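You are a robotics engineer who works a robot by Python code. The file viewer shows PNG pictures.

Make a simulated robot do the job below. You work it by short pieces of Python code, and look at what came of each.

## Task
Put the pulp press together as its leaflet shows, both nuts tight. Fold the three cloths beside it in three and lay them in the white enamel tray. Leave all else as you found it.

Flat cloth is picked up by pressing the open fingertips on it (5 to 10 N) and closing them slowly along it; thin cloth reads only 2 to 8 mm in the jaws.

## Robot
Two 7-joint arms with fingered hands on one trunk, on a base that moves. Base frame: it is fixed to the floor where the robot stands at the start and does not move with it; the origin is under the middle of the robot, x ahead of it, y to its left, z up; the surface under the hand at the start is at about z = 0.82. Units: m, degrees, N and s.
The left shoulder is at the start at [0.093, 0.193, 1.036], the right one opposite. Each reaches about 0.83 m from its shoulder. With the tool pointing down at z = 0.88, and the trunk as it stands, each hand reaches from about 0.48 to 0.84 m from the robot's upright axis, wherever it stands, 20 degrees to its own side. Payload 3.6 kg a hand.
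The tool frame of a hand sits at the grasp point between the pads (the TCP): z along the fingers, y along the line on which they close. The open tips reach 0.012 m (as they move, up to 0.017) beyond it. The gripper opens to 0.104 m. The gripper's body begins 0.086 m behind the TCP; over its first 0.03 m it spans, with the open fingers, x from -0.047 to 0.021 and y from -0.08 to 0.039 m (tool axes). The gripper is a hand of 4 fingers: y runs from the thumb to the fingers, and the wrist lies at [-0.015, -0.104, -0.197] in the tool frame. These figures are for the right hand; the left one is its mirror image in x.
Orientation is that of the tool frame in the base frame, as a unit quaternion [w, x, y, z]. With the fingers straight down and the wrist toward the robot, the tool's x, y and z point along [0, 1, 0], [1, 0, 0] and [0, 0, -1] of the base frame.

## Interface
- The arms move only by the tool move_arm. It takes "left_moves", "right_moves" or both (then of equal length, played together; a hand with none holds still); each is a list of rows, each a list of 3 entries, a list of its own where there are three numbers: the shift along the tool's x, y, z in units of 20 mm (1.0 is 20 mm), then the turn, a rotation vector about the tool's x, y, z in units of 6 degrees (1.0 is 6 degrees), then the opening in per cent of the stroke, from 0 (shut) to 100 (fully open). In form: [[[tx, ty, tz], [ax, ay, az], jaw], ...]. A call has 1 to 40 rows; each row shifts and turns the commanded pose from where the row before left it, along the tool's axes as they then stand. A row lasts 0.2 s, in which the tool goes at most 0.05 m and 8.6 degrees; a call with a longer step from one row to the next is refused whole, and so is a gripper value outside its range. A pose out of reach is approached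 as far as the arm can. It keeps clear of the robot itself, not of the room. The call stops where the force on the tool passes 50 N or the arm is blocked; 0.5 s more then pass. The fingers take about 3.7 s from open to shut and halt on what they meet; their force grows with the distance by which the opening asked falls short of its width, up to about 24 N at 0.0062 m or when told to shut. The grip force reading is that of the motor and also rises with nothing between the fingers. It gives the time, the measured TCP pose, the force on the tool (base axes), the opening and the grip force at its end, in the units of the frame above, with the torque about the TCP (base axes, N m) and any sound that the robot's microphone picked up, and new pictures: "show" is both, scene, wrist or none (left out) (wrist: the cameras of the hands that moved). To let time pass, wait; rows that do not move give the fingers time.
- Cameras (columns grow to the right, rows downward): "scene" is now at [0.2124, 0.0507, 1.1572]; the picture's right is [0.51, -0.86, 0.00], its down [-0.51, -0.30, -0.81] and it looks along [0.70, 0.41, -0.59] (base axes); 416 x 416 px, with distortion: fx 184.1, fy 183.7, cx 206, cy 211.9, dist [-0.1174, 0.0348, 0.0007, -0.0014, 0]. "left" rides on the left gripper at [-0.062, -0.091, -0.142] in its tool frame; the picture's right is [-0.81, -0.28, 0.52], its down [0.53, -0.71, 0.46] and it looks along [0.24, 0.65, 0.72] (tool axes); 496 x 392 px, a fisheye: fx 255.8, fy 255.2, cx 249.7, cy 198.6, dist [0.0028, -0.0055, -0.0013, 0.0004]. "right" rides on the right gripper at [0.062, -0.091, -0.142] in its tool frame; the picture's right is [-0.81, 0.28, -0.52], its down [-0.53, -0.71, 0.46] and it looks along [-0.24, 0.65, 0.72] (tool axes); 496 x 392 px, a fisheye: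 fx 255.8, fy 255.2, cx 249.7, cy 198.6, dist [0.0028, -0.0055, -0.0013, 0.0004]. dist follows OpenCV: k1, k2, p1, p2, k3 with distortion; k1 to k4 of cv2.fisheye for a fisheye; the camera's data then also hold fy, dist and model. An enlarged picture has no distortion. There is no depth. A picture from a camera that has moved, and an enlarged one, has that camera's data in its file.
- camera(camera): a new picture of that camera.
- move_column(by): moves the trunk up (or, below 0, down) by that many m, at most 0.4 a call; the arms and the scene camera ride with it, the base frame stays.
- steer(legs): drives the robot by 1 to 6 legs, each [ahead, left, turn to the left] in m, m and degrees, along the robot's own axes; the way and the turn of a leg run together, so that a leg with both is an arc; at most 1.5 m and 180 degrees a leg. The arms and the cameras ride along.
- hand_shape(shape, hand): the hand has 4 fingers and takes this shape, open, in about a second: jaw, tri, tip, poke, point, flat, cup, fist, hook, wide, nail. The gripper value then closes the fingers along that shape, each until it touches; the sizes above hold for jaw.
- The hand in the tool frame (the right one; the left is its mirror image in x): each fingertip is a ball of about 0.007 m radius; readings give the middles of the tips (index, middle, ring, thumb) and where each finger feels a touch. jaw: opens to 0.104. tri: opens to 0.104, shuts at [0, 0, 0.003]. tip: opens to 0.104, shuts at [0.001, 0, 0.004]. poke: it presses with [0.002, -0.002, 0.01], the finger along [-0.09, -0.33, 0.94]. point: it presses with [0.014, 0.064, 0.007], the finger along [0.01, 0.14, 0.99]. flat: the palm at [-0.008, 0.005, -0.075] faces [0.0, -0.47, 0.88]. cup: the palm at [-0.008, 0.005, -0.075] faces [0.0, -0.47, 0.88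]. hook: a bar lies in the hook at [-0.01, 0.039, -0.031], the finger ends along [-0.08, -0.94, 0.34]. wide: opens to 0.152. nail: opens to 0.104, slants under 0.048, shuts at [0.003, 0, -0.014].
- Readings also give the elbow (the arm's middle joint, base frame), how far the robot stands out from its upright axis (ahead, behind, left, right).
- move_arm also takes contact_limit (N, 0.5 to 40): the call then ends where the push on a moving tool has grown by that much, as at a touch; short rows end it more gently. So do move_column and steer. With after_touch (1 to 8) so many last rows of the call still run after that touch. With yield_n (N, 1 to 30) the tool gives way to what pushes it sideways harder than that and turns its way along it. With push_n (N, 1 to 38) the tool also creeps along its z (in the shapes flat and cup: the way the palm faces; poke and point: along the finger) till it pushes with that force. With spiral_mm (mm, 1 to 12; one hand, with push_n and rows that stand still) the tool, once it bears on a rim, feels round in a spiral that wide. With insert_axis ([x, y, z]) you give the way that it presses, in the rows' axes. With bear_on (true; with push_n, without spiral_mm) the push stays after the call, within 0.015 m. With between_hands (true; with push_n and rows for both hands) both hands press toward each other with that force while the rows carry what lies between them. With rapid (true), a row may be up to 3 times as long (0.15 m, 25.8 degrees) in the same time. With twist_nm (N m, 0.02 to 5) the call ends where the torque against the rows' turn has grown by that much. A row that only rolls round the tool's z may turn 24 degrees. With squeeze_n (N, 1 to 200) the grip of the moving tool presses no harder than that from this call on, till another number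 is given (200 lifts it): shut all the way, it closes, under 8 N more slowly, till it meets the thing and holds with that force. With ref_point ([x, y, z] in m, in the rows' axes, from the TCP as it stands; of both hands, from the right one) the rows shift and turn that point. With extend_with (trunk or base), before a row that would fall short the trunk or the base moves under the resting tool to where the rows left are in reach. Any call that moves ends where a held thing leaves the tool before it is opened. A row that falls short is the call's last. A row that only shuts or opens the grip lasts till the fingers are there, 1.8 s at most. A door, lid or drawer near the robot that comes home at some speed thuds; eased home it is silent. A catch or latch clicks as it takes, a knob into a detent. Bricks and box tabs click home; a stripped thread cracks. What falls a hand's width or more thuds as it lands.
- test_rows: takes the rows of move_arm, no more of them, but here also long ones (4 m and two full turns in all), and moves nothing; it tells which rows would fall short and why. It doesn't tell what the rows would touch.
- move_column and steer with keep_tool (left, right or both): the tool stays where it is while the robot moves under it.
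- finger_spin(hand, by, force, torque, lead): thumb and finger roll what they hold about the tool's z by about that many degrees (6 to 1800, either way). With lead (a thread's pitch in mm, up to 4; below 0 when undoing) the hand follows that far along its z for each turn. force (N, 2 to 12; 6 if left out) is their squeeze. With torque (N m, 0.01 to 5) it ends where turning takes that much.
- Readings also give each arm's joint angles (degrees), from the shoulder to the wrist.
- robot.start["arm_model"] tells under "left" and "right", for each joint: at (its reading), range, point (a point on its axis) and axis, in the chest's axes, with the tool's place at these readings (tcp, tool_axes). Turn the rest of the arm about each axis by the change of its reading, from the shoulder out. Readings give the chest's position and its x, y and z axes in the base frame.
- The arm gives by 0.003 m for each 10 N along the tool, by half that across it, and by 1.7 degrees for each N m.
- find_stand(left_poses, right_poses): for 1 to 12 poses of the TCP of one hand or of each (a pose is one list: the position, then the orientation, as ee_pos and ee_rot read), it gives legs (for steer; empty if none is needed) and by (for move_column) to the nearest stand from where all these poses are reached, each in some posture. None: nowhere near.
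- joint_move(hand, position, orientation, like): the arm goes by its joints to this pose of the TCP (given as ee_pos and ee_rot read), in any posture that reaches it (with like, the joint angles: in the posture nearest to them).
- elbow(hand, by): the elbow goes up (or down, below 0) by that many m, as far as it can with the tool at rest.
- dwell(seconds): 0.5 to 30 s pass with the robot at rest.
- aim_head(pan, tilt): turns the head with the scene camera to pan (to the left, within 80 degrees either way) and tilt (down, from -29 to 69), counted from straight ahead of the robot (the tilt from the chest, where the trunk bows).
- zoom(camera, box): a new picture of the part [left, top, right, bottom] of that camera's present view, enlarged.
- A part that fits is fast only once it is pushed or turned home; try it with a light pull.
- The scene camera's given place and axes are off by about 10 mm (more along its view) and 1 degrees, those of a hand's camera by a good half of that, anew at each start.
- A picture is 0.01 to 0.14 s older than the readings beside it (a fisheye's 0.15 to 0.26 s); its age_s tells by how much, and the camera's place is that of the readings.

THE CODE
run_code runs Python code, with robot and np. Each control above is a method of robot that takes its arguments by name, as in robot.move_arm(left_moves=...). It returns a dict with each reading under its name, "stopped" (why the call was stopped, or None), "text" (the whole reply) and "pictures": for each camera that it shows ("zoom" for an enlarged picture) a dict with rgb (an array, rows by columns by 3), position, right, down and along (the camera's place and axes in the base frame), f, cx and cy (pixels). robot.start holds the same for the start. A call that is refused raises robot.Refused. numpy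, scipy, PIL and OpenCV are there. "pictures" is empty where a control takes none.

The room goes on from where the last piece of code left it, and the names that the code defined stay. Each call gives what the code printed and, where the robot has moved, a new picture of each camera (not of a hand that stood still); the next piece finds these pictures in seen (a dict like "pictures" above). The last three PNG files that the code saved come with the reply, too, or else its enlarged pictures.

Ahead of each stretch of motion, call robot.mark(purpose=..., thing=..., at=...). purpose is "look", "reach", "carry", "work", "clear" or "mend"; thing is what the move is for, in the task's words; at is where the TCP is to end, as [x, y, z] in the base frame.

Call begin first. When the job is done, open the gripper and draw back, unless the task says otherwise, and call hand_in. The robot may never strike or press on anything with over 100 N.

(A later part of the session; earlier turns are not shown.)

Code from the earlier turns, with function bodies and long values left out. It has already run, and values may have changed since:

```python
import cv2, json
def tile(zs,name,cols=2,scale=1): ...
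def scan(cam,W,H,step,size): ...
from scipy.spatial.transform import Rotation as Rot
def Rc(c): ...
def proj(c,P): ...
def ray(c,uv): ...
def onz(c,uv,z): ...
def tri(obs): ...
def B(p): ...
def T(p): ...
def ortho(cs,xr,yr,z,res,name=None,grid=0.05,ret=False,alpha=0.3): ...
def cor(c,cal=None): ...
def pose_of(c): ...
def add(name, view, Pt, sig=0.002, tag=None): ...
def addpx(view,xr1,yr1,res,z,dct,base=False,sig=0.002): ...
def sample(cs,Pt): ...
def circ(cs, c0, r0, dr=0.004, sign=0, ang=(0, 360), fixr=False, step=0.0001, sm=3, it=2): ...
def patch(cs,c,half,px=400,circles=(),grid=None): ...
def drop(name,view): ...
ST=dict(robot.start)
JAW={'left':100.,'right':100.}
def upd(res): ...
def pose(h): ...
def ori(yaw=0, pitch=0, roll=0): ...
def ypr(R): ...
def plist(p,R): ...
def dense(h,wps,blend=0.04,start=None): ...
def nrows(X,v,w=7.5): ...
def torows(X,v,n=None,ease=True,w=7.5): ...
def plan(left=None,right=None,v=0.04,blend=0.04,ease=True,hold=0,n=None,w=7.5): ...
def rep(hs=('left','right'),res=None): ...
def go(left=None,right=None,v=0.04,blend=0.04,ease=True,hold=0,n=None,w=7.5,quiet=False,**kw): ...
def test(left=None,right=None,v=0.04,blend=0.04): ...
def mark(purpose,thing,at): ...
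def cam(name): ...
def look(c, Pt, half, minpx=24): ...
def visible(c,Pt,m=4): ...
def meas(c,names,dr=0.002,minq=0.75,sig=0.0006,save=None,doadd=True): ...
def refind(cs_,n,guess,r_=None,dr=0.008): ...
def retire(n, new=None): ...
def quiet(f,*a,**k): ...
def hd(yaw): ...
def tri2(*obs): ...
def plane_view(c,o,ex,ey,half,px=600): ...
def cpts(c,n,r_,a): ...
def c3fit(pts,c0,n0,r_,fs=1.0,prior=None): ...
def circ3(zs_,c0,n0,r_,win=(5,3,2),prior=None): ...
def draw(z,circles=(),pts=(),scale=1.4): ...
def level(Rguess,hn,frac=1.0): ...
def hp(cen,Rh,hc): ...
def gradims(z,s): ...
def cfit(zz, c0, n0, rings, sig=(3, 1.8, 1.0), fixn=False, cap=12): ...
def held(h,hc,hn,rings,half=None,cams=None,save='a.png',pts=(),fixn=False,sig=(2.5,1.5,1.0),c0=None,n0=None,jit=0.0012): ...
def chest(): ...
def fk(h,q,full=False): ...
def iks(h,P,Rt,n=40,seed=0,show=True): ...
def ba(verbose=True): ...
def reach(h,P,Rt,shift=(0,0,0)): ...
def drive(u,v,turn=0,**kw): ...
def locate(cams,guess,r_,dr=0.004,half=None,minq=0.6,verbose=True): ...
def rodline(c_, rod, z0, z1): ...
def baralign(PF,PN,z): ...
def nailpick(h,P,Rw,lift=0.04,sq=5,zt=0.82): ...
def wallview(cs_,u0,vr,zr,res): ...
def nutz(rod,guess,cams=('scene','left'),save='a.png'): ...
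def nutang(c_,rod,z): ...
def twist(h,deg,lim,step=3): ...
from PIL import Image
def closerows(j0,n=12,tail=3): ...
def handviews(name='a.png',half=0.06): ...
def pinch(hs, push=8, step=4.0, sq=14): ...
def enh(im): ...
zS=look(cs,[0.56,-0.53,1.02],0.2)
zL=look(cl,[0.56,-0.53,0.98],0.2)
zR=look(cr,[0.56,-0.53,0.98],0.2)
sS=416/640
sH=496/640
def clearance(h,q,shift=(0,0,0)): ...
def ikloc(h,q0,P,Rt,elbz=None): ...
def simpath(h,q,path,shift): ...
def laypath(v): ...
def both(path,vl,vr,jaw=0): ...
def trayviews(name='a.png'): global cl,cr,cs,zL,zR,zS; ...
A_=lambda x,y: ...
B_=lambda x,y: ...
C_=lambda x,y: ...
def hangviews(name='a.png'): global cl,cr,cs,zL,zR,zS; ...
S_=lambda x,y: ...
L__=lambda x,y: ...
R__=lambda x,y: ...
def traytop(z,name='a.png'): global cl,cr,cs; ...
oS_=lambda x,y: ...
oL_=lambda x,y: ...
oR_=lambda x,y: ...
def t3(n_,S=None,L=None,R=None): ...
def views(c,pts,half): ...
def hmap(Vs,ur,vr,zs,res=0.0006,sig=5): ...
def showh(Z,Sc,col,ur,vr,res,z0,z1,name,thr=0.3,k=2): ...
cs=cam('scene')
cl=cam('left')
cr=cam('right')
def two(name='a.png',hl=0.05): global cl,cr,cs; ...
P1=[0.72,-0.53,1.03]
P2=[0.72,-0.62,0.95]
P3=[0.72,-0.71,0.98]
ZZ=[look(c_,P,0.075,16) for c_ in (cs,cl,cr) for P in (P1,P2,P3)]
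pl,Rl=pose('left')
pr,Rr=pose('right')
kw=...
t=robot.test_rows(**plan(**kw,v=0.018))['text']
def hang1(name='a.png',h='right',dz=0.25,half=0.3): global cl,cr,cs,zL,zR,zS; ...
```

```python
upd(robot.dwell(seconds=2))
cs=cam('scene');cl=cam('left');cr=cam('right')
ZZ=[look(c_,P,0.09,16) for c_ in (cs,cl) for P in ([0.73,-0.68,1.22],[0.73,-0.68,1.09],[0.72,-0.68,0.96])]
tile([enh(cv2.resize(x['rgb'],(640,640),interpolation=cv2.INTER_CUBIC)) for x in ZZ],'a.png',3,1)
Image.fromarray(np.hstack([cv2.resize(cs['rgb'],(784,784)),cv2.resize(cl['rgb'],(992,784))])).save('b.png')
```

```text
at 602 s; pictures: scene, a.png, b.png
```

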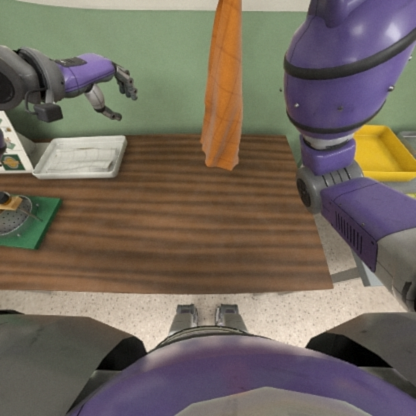

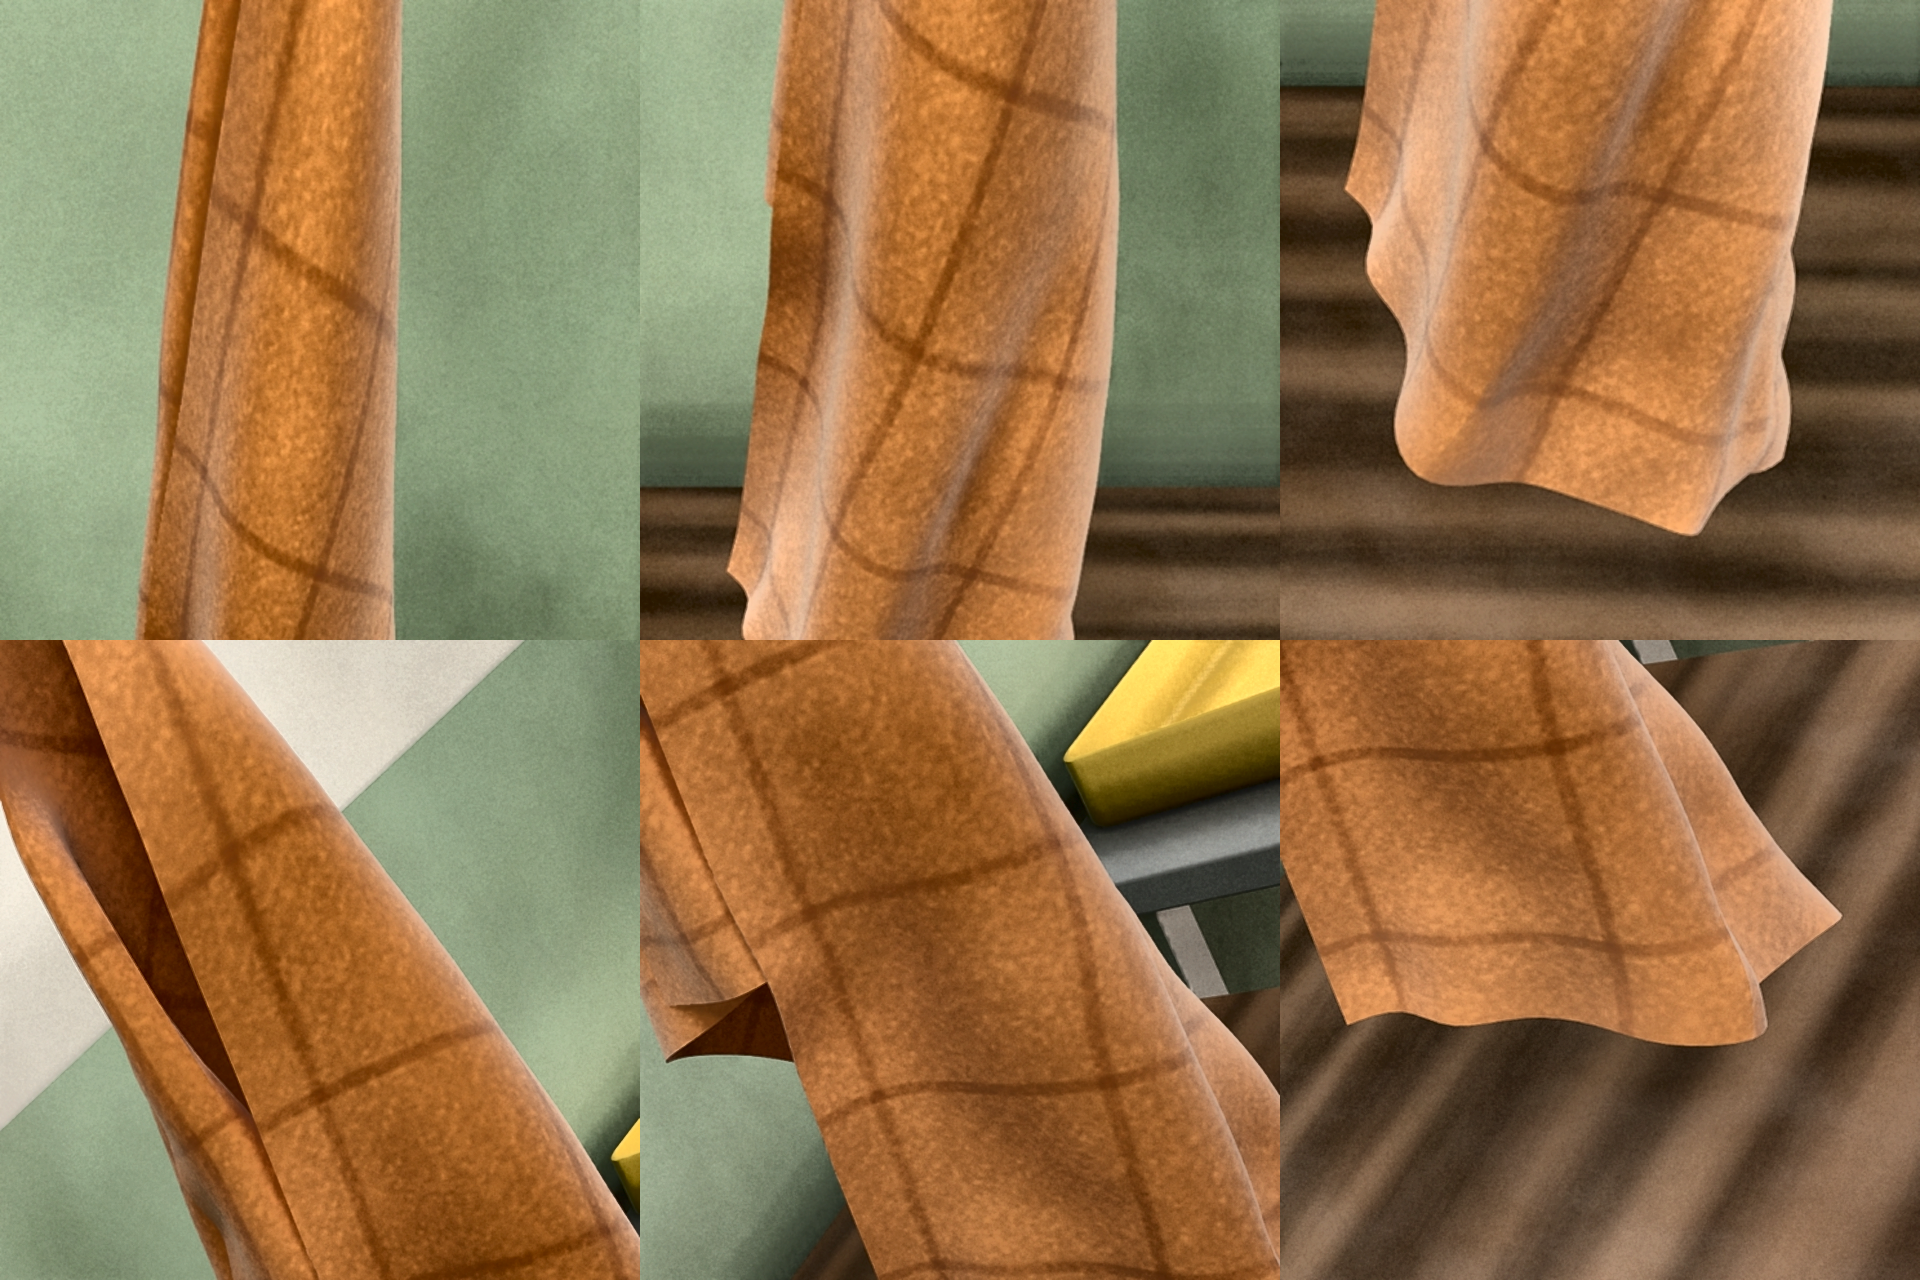

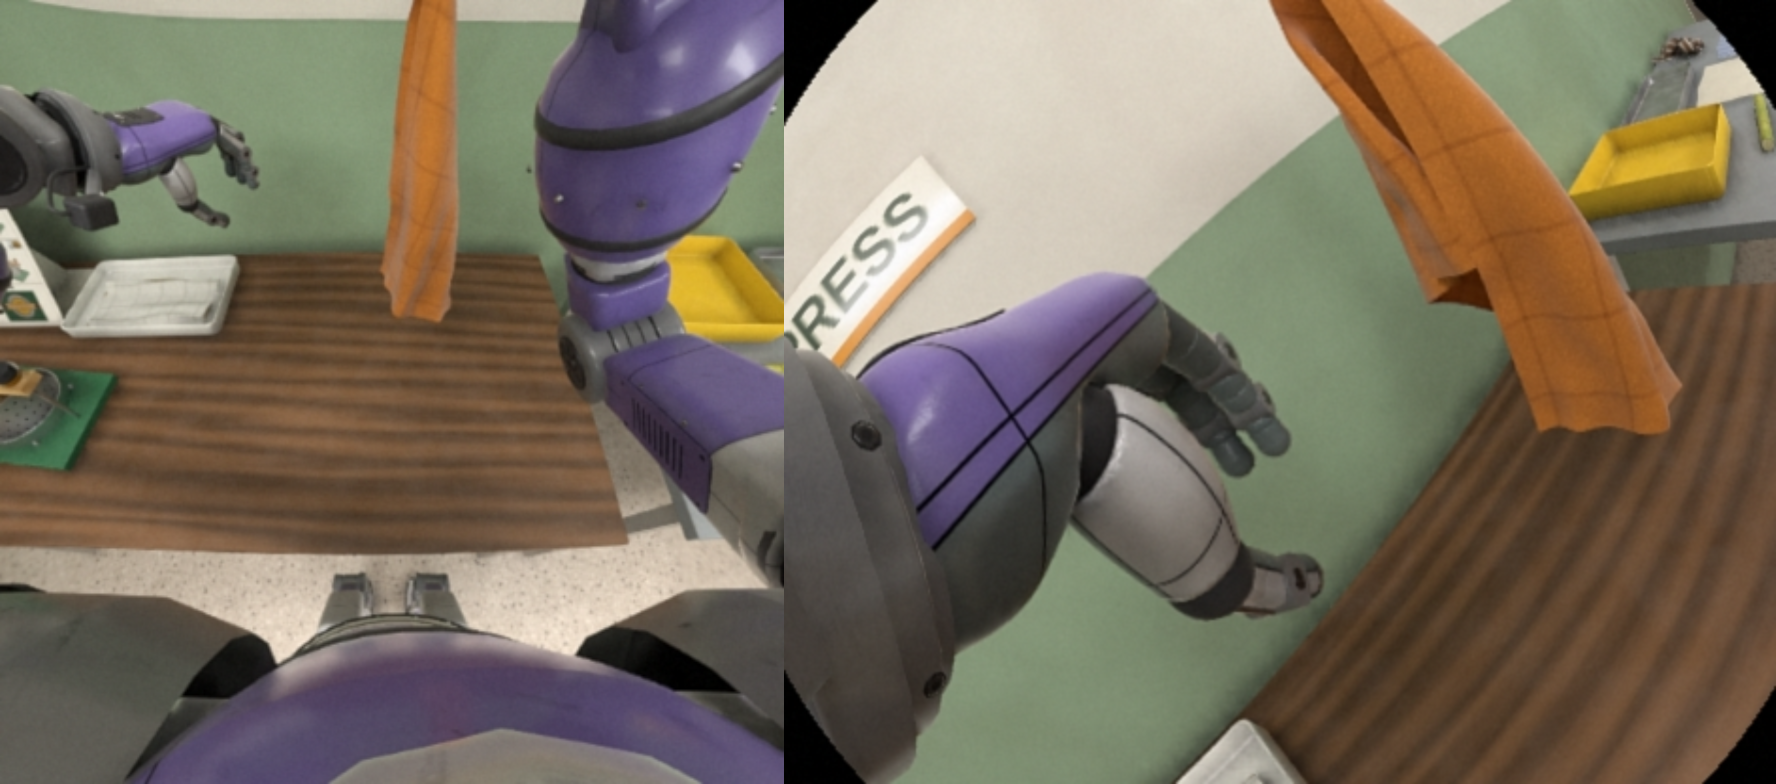

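```python
def tz(S,L):
    i=S[0]//640; j=L[0]//640
    P,e=tri2((ZZ[i],((S[0]-640*i)*416/640,S[1]*416/640)),(ZZ[3+j],((L[0]-640*j)*496/640,(L[1]-640)*496/640))); print(np.round(P,4),e); return P
E=tz((1346,190),(1347,1023))
e1=tz((1366,112),(1319,951)); x1=tz((1398,150),(1383,936)); x2=tz((1428,335),(1615,945))
e2=tz((761,348),(826,1128)); x3=tz((806,383),(880,1098))
G=tz((1697,533),(1840,915))
F=tz((770,205),(670,1005))
```

```text
[ 0.7302 -0.6066  0.9988] [0.0007, 0.0007]
[ 0.7291 -0.6125  1.0255] [0.0011, 0.0011]
[ 0.713  -0.6208  1.0257] [0.0003, 0.0003]
[ 0.6565 -0.6284  1.0179] [0.0015, 0.0015]
[ 0.7221 -0.6199  1.0848] [0.0013, 0.0013]
[ 0.7124 -0.6336  1.0817] [0.0001, 0.0001]
[ 0.6504 -0.7042  0.9501] [0.0013, 0.0013]
[ 0.7435 -0.6218  1.1272] [0.009, 0.009]
at 602 s; pictures: none, as the robot has not moved
```

```python
pr,Rr=pose('right'); pl,Rl=pose('left')
nr=np.array([0.66,-0.69,1.37]); dy=35
Epred=nr+Rot.from_euler('z',dy,degrees=True).apply(E-pr); phi=25+dy; dE=np.array([np.cos(np.radians(phi)),np.sin(np.radians(phi)),0])
RE=ori(phi-90,0,-45); pre=Epred+dE*0.07+[0,0,0.03]
print(Epred,pre,RE.apply([0,0,1]))
kw=dict(left=[(pre,RE,42)],right=[(nr,ori(10+dy,55,0),0)])
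t=robot.test_rows(**plan(**kw,v=0.012,w=4))['text']; print(t.split('\n')[0])
mark('reach','orange cloth',pre)
if 'every row' in t:
    res=go(**kw,v=0.012,w=4,hold=5)
    cs=cam('scene');cl=cam('left')
    ZZ=[look(c_,P,hf,16) for c_ in (cs,cl) for P,hf in ((Epred+[0,-0.03,0.08],0.14),(Epred+[0,-0.01,0.02],0.06))]
    tile([enh(cv2.resize(x['rgb'],(800,800),interpolation=cv2.INTER_CUBIC)) for x in ZZ],'a.png',2,1)
```

```text
[ 0.62602959 -0.62389707  0.99591169] [ 0.66102959 -0.5632753   1.02591169] [-0.35355339 -0.61237244 -0.70710678]
every row is in reach
left p [ 0.6609 -0.5627  1.0254] ypr [-29.7  -0.3 -44.8] F [ 0.6 -0.4 -1.8] M [-0.14  0.02 -0.03] gap 0.0414 grip 0.1 jaw q [45.4, 33.7, -31.4, 87.8, 86.6, -66.5, 8.0]
right p [ 0.6597 -0.6898  1.3705] ypr [45.1 54.8 -0.1] F [0.7 0.1 0. ] M [-0.08  0.02  0.07] gap 0.006 grip 14.2 jaw q [57.9, 25.2, -9.3, 124.3, 58.3, -65.0, 7.1]
t 606.9 stopped: None | ['left_mean force: [0.49, -0.24, -1.66]', 'right_mean force: [0.59, 0.33, 0.14]', "left joints allow a turn about the tool's z of: [70.0, -150.0]", "right joints allow a turn about the tool's z of: [70.0, -190.0]"]
at 608 s; pictures: scene, right, left, a.png
```

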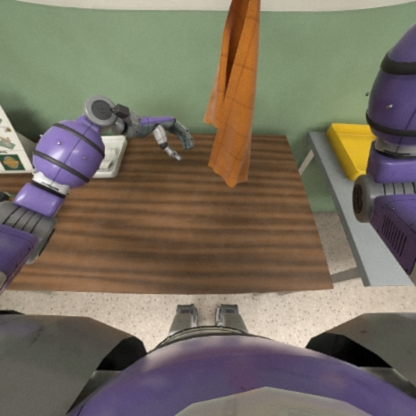

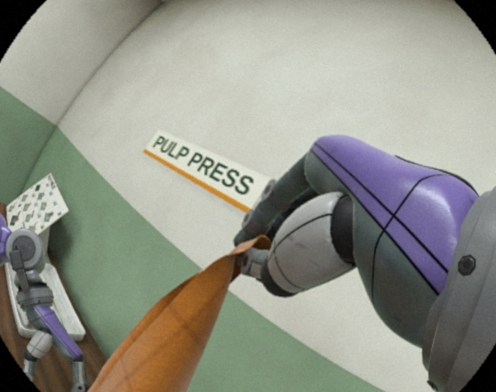

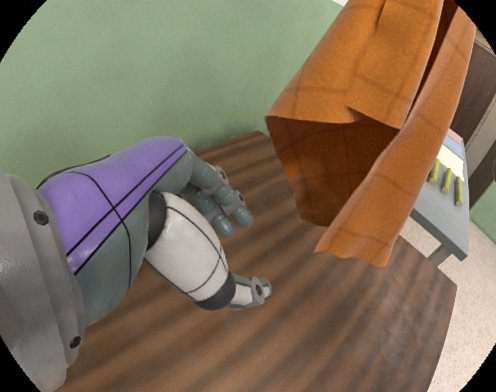

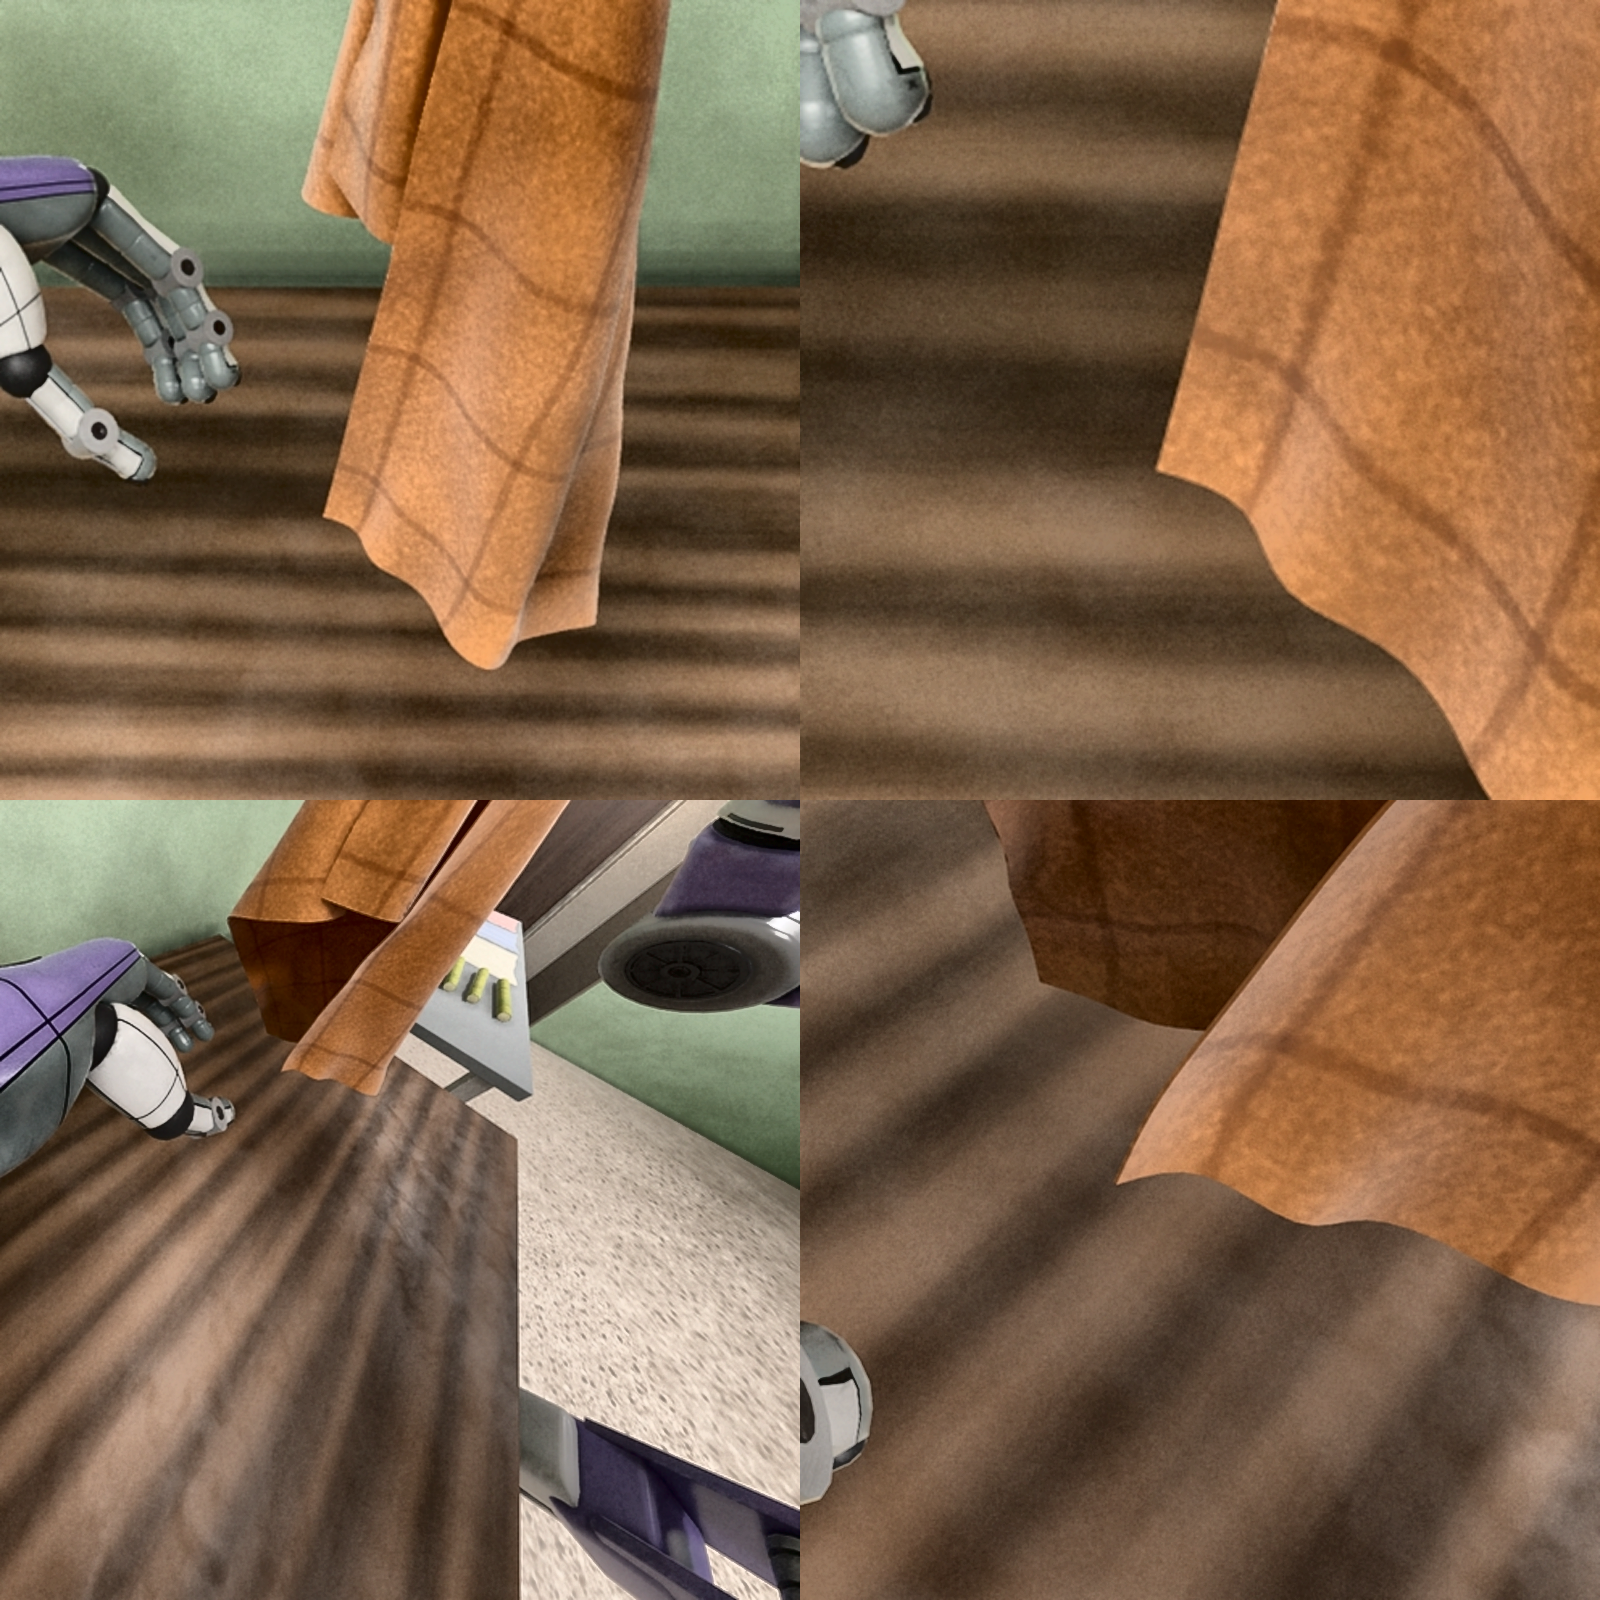

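```python
def t2(S,L):
    i=S[0]//800; j=L[0]//800
    P,e=tri2((ZZ[i],((S[0]-800*i)*416/800,S[1]*416/800)),(ZZ[2+j],((L[0]-800*j)*496/800,(L[1]-800)*496/800))); print(np.round(P,4),e); return P
E=t2((1157,470),(1116,1184)); x1=t2((1297,380),(1277,1049)); e1=t2((1193,335),(1196,1048)); x2=t2((1538,648),(1600,1150))
Fc=t2((393,245),(330,905))
upd(robot.dwell(seconds=1.5))
cs=cam('scene');cl=cam('left')
ZZ=[look(c_,P,hf,16) for c_ in (cs,cl) for P,hf in ((Epred+[0,-0.03,0.08],0.14),(Epred+[0,-0.01,0.02],0.06))]
tile([enh(cv2.resize(x['rgb'],(800,800),interpolation=cv2.INTER_CUBIC)) for x in ZZ],'a.png',2,1)
```

```text
[ 0.628  -0.6276  0.9996] [0.0004, 0.0004]
[ 0.6231 -0.6481  1.0236] [0.0001, 0.0001]
[ 0.6303 -0.6329  1.0266] [0.0007, 0.0007]
Traceback (most recent call last):
  File "code139", line 4, in <module>
    E=t2((1157,470),(1116,1184)); x1=t2((1297,380),(1277,1049)); e1=t2((1193,335),(1196,1048)); x2=t2((1538,648),(1600,1150))
                                                                                                   ~~^^^^^^^^^^^^^^^^^^^^^^^^
  File "code139", line 3, in t2
    P,e=tri2((ZZ[i],((S[0]-800*i)*416/800,S[1]*416/800)),(ZZ[2+j],((L[0]-800*j)*496/800,(L[1]-800)*496/800))); print(np.round(P,4),e); return P
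                                                          ~~^^^^^
IndexError: list index out of range
at 608 s; pictures: none, as the robot has not moved
```

```python
upd(robot.dwell(seconds=1.0))
cs=cam('scene');cl=cam('left')
ZZ=[look(c_,P,hf,16) for c_ in (cs,cl) for P,hf in ((Epred+[0,-0.03,0.08],0.14),(Epred+[0,-0.01,0.02],0.06))]
tile([enh(cv2.resize(x['rgb'],(800,800),interpolation=cv2.INTER_CUBIC)) for x in ZZ],'a.png',2,1)
```

```text
at 609 s; pictures: scene, a.png
```

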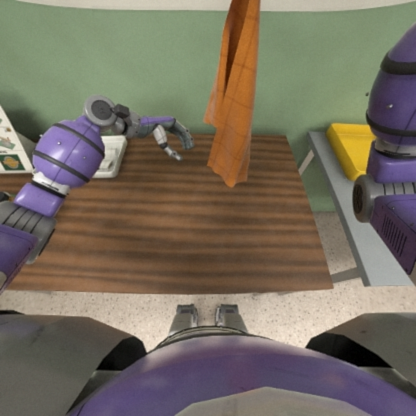

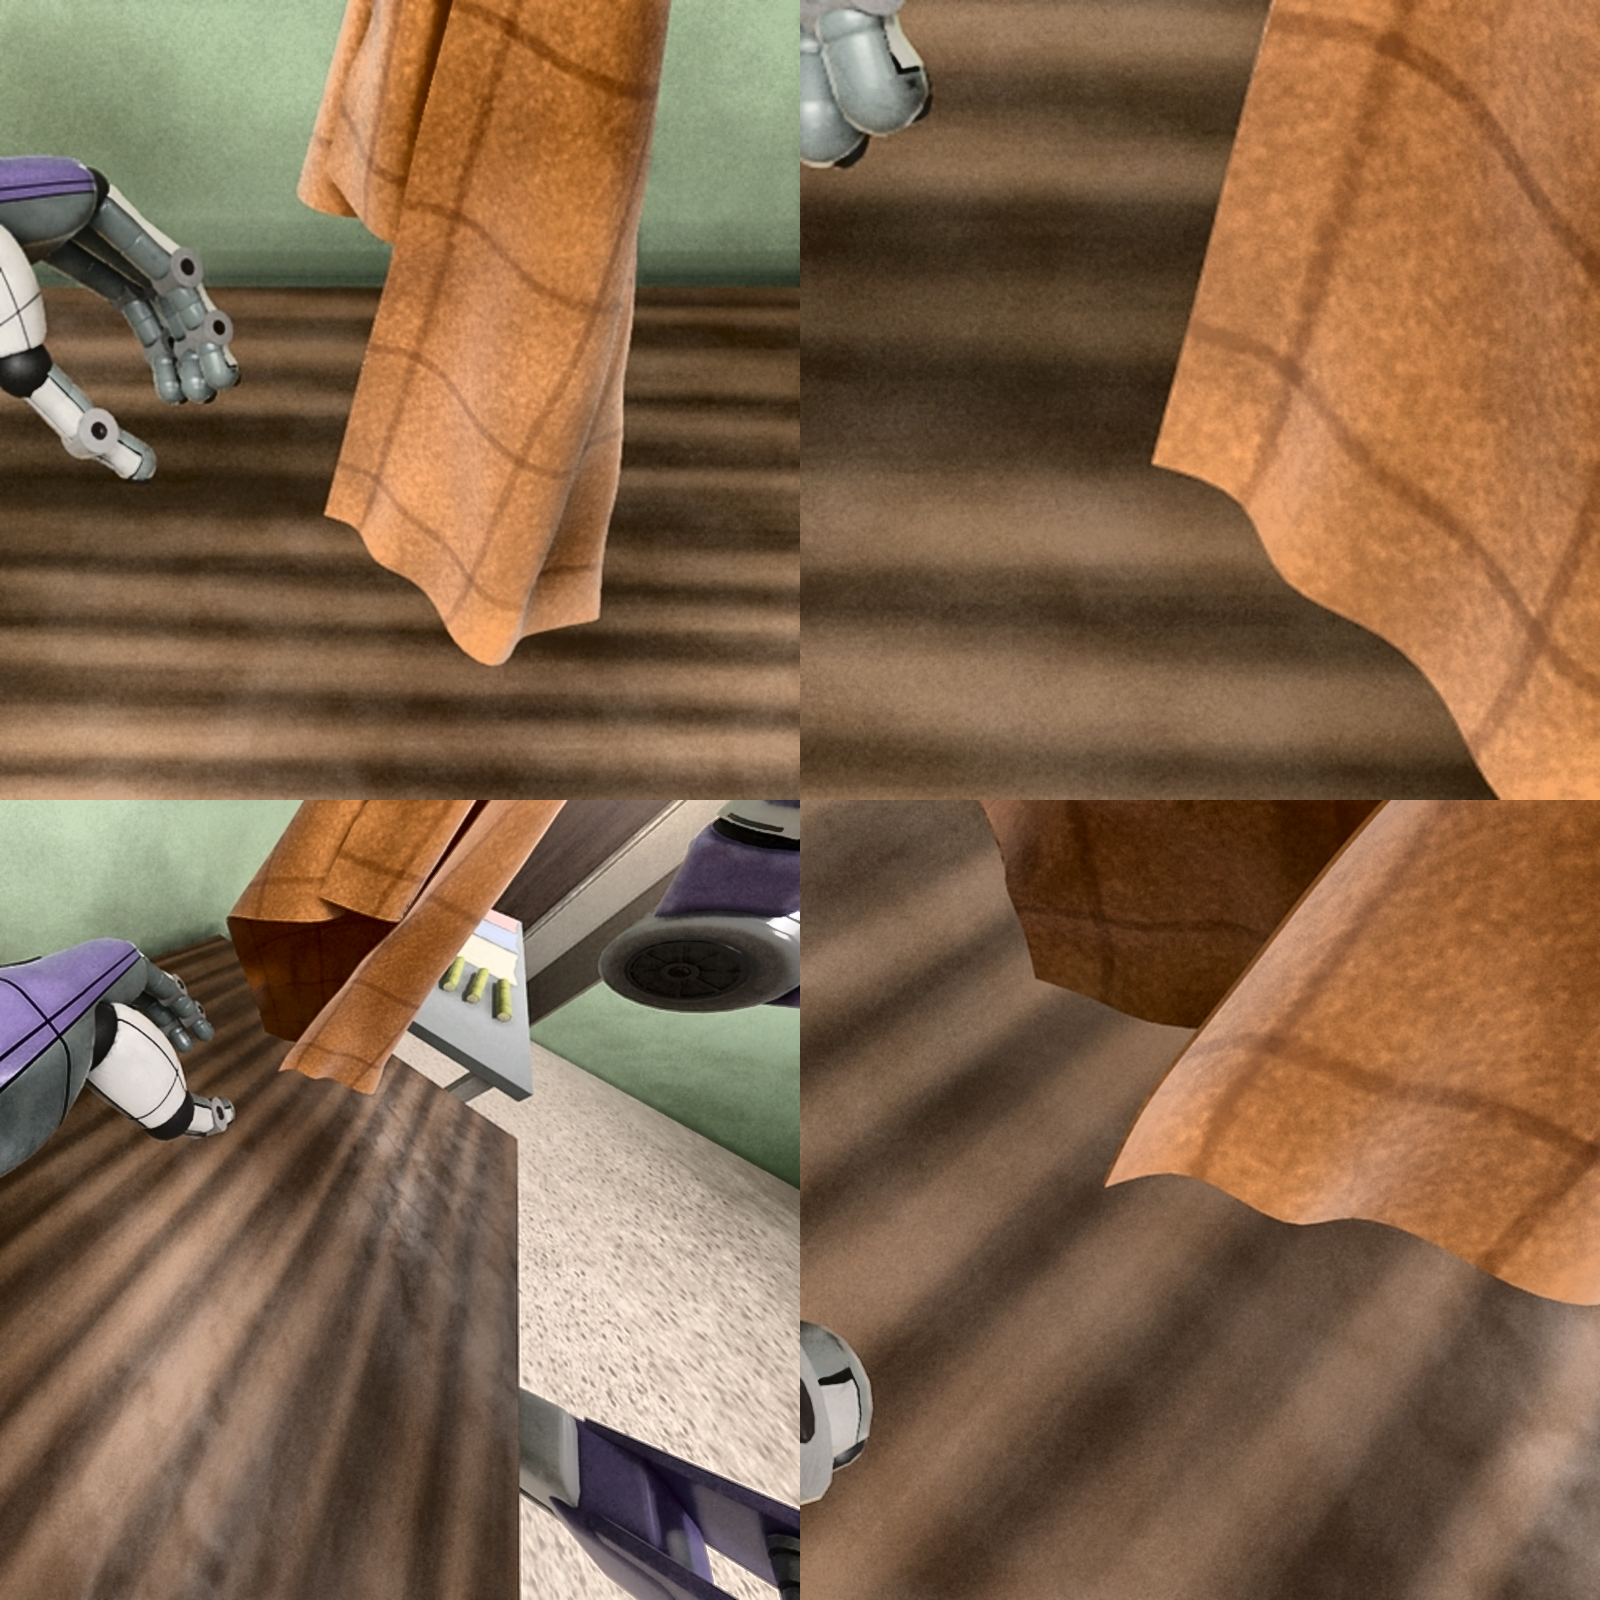

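```python
gE=np.array([0.622,-0.651,1.021]); RE=ori(-27,0,-45)
mark('reach','orange cloth',gE)
res=go(left=[(gE,RE,34)],v=0.014)
rl=closerows(34,4,1)
res=upd(robot.move_arm(left_moves=rl,squeeze_n=14)); JAW['left']=0; rep(['left'],res); print(np.round(ST['left_fingertips'],4).tolist())
cs=cam('scene');cl=cam('left')
ZZ=[look(c_,gE,0.06,16) for c_ in (cs,cl)]
tile([enh(cv2.resize(x['rgb'],(800,800),interpolation=cv2.INTER_CUBIC)) for x in ZZ],'a.png',2,1)
```

```text
left p [ 0.6211 -0.6515  1.0212] ypr [-27.1  -0.2 -45.1] F [ 0.2 -0.2 -1.7] M [-0.14 -0.01  0.  ] gap 0.0357 grip 0.1 jaw q [41.5, 28.7, -37.2, 100.7, 71.3, -60.1, 26.0]
t 610.9 stopped: None | ["left joints allow a turn about the tool's z of: [110.0, -170.0]"]
left p [ 0.6214 -0.6511  1.0213] ypr [-27.   -0.1 -45. ] F [ 0.2 -0.2 -1.2] M [-0.1 -0.   0. ] gap 0.0 grip 14.3 jaw q [41.5, 28.7, -37.1, 100.7, 71.4, -60.1, 25.9]
t 613.7 stopped: None | ['left_mean force: [0.2, 0.0, -1.49]', 'right_mean force: [0.57, 0.36, 0.18]', "left joints allow a turn about the tool's z of: [110.0, -170.0]"]
[[-0.0065, 0.0036, 0.0055], [0.0106, 0.0032, 0.0047], [0.0272, -0.0009, -0.0003], [0.0003, -0.0088, 0.0036]]
at 614 s; pictures: scene, left, a.png
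```

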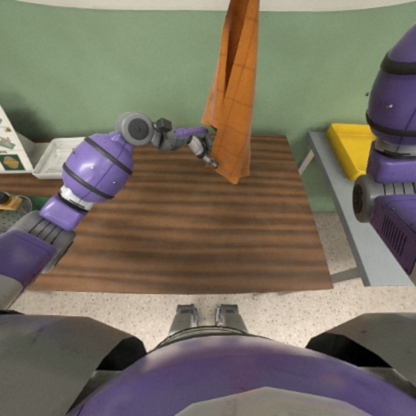

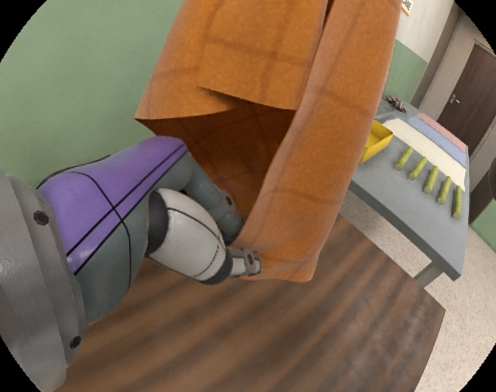

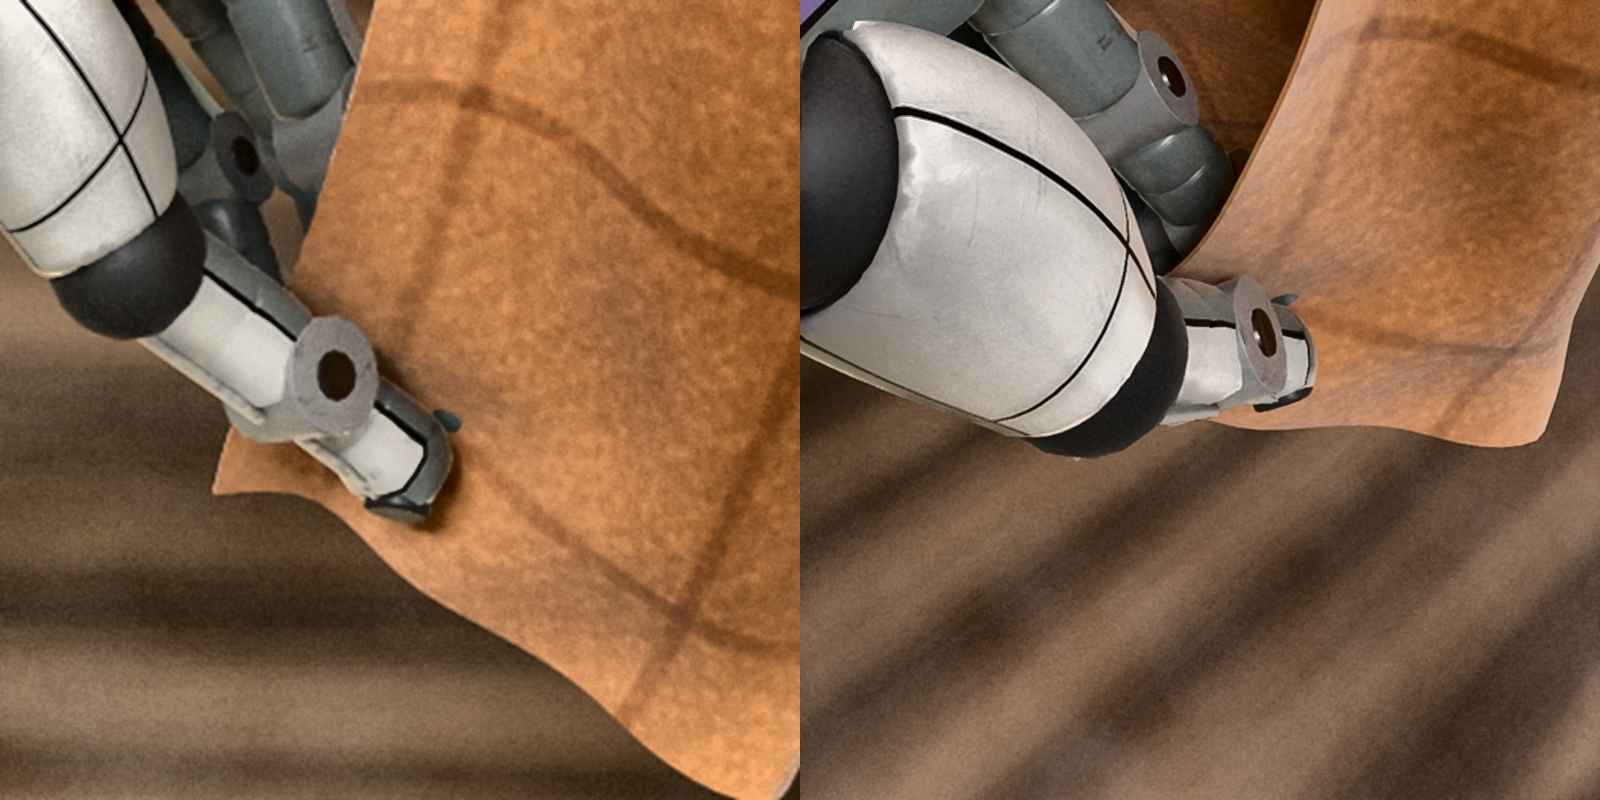

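```python
psi=35; ex=np.array([np.cos(np.radians(psi)),np.sin(np.radians(psi)),0]); ey=np.array([-ex[1],ex[0],0])
Ce=np.array([0.60,-0.70,0]); HW=0.171
def pair(s,z,pitch,jaw=0,hw=None,yl=25,yr=35,roll=0):
    c=Ce+ex*s+[0,0,z]; hw=hw or HW
    return (c+ey*hw,ori(yl,pitch,roll),jaw),(c-ey*hw,ori(yr,pitch,0),jaw)
pl,Rl=pose('left'); pr,Rr=pose('right')
sp=pair(0.25,1.125,35)
# the hands circle about their middle, never farther apart than the edge allows
m0=(pl+pr)/2; m1=(sp[0][0]+sp[1][0])/2; d0=(pl-pr); d1=sp[0][0]-sp[1][0]
from scipy.spatial.transform import Slerp
Lw=[];Rw=[]
for t_ in (0.25,0.5,0.75,1.0):
    d=d0/np.linalg.norm(d0)*(1-t_)+d1/np.linalg.norm(d1)*t_; d*= (0.335 if t_<1 else 2*HW)/np.linalg.norm(d); m=m0+(m1-m0)*t_
    Lw.append((m+d/2,Slerp([0,1],Rot.concatenate([Rl,sp[0][1]]))(t_),0)); Rw.append((m-d/2,Slerp([0,1],Rot.concatenate([Rr,sp[1][1]]))(t_),0))
lay=[pair(0.24,1.075,33),pair(0.12,0.955,25),pair(0.0,0.852,15)]
t=robot.test_rows(**plan(left=Lw+[x[0] for x in lay],right=Rw+[x[1] for x in lay],v=0.03))['text']; print(t)
for h,W in(('left',Lw+[x[0] for x in lay]),('right',Rw+[x[1] for x in lay])): simpath(h,ST[h+'_joint angles'],[(w[0],w[1]) for w in W],np.zeros(3))
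```

```text
every row is in reach
left fingertips at the last pose, as now bent (base frame): [[0.679, -0.339, 0.848], [0.667, -0.329, 0.847], [0.651, -0.32, 0.851], [0.667, -0.345, 0.845]]
right fingertips at the last pose, as now bent (base frame): [[0.954, -0.519, 0.851], [0.968, -0.529, 0.85], [0.98, -0.54, 0.853], [0.954, -0.532, 0.851]]
[ 0.636 -0.584  1.028] q [ 35  35 -32 116  47 -64  42] elb [ 0.339 -0.272  1.078] clr 0.22 err 0.0
[ 0.647 -0.511  1.051] q [ 31  39 -27 127  26 -73  53] elb [ 0.318 -0.253  1.082] clr 0.221 err 0.0
[ 0.671 -0.455  1.093] q [ 35  38 -29 131   6 -86  57] elb [ 0.334 -0.258  1.086] clr 0.216 err 0.0
[ 0.707 -0.417  1.125] q [ 42  33 -37 124 -17 -94  58] elb [ 0.367 -0.283  1.09 ] clr 0.217 err 0.0
[ 0.699 -0.422  1.075] q [ 37  33 -39 122 -20 -91  62] elb [ 0.346 -0.283  1.075] clr 0.223 err 0.0
[ 0.6   -0.491  0.955] q [ 22  28 -51 123 -33 -94  73] elb [ 0.282 -0.313  1.03 ] clr 0.273 err 0.0
[ 0.502 -0.56   0.852] q [ 11  20 -61 115 -40 -94  83] elb [ 0.225 -0.354  1.005] clr 0.338 err 0.0
[ 0.727 -0.7    1.329] q [ 59  24 -13 111  58 -61  -2] elb [ 0.433 -0.946  1.14 ] clr 0.754 err 0.0
[ 0.798 -0.716  1.27 ] q [ 60  22 -16  94  59 -56 -13] elb [ 0.44  -0.935  1.143] clr 0.748 err 0.0
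[ 0.856 -0.715  1.193] q [ 62  18 -20  77  59 -50 -24] elb [ 0.451 -0.91   1.145] clr 0.727 err 0.0
[ 0.903 -0.697  1.125] q [ 66  11 -23  56  59 -42 -33] elb [ 0.471 -0.871  1.162] clr 0.697 err 0.0
[ 0.895 -0.702  1.075] q [ 63  11 -23  54  61 -40 -37] elb [ 0.46  -0.871  1.144] clr 0.69 err 0.0
[ 0.796 -0.771  0.955] q [ 41  23 -21  74  60 -42 -34] elb [ 0.374 -0.933  1.072] clr 0.717 err 0.0
[ 0.698 -0.84   0.852] q [ 25  31 -20  80  63 -42 -38] elb [ 0.298 -0.977  1.053] clr 0.766 err 0.0
at 615 s; pictures: scene
```

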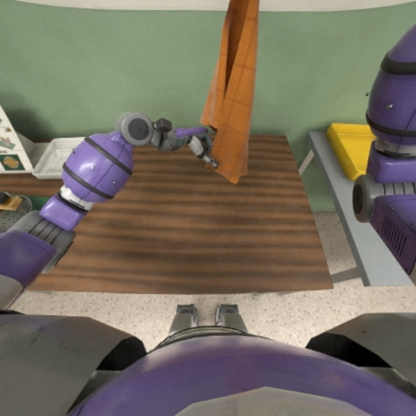

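```python
mark('work','orange cloth',sp[1][0])
res=go(left=Lw,right=Rw,v=0.02,hold=3)
hangviews()
```

```text
left p [ 0.708  -0.4161  1.1241] ypr [24.8 35.2 -0.2] F [ 0.5 -0.5  1.7] M [-0.02  0.27  0.1 ] gap 0.0 grip 14.2 jaw q [43.7, 35.3, -39.6, 123.8, -15.5, -94.0, 60.9]
right p [ 0.9023 -0.6964  1.1244] ypr [35.  34.8  0.2] F [0.2 0.6 0.3] M [-0.11  0.02 -0.04] gap 0.006 grip 13.8 jaw q [66.8, 11.3, -24.1, 55.9, 59.7, -42.2, -32.0]
t 620.0 stopped: None | ['left_mean force: [0.84, -0.21, 1.63]', 'right_mean force: [0.1, 0.81, 0.48]', "left joints allow a turn about the tool's z of: [270.0, -100.0]", "right joints allow a turn about the tool's z of: [110.0, -30.0]"]
at 621 s; pictures: scene, right, left, a.png
```

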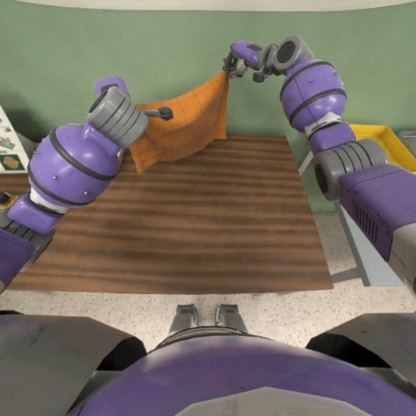

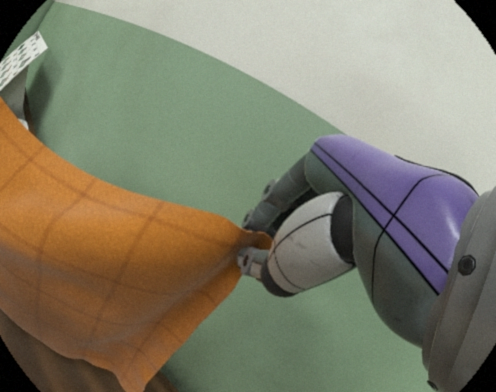

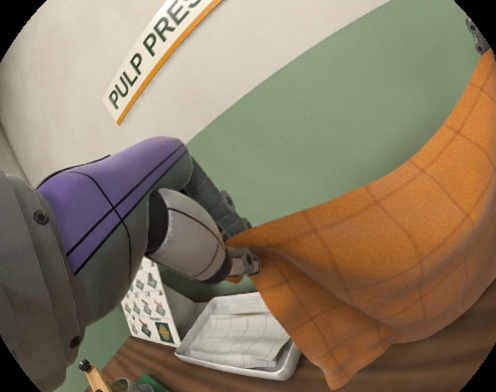

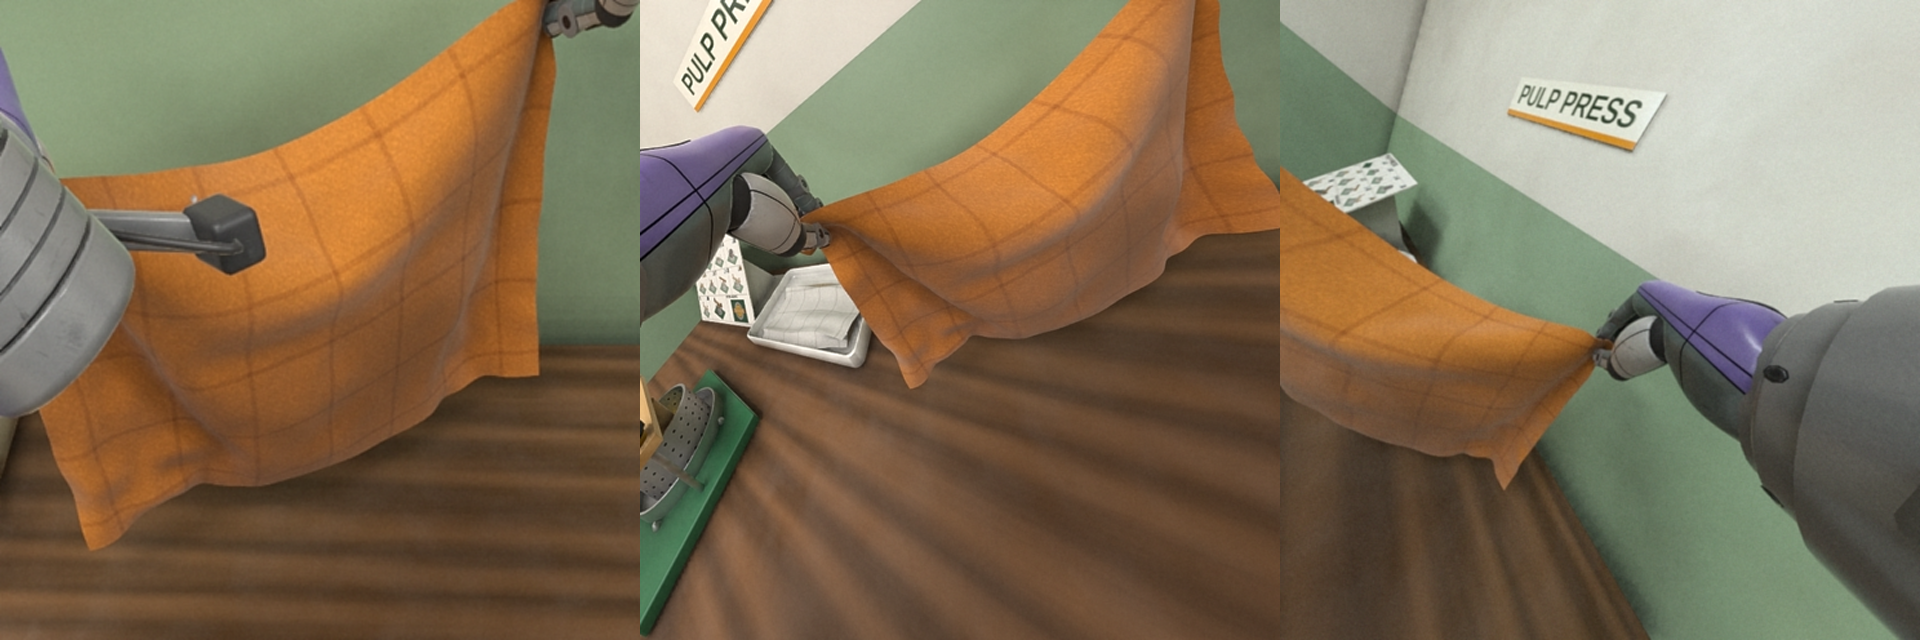

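```python
S_=lambda x,y:(zS,(x*sS,y*sS)); L__=lambda x,y:(zL,((x-640)*sH,y*sH)); R__=lambda x,y:(zR,((x-1280)*sH,y*sH))
G=tri2(S_(90,550),L__(910,388)); F=tri2(S_(539,376),R__(1505,490)); print(G,F,np.linalg.norm(G[0]-F[0]))
top=[tri2(S_(193,168),L__(928,170)),tri2(S_(277,147),L__(992,132)),tri2(S_(364,106),L__(1044,86)),tri2(S_(447,48),L__(1101,31))]
for x in top: print(np.round(x[0],4),x[1])
Pp=np.array([pose('left')[0]]+[x[0] for x in top]+[pose('right')[0]]); print(np.linalg.norm(np.diff(Pp,axis=0),axis=1))
cr_=[tri2(S_(203,197),L__(935,190)) ,tri2(S_(292,176),L__(1008,158)),tri2(S_(378,130),L__(1062,108)),tri2(S_(459,70),L__(1113,52))]
for x in cr_: print(np.round(x[0],4),x[1])
Pp=np.array([pose('left')[0]]+[x[0] for x in cr_]+[pose('right')[0]]); d=np.linalg.norm(np.diff(Pp,axis=0),axis=1); print(d,d.sum())
```

```text
(array([ 0.70726077, -0.37482967,  0.87692288]), [0.0014, 0.0014]) (array([ 0.90309776, -0.71500285,  0.86668634]), [0.0017, 0.0017]) 0.3926508640883033
[ 0.7951 -0.491   1.0967] [0.0011, 0.0011]
[ 0.7641 -0.5444  1.1226] [0.0021, 0.0021]
[ 0.8211 -0.5864  1.116 ] [0.0003, 0.0003]
[ 0.8677 -0.6337  1.1227] [0.0003, 0.0003]
[0.11807777 0.06695851 0.07104037 0.06678525 0.07164572]
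[ 0.8068 -0.4874  1.0702] [0.0031, 0.0031]
[ 0.7817 -0.5473  1.0946] [0.0046, 0.0046]
[ 0.8413 -0.5938  1.089 ] [0.0033, 0.0033]
[ 0.8902 -0.6428  1.0983] [0.0028, 0.0028]
[0.13318771 0.06932011 0.07588585 0.06979008 0.06085285] 0.4090366020426166
at 621 s; pictures: none, as the robot has not moved
```

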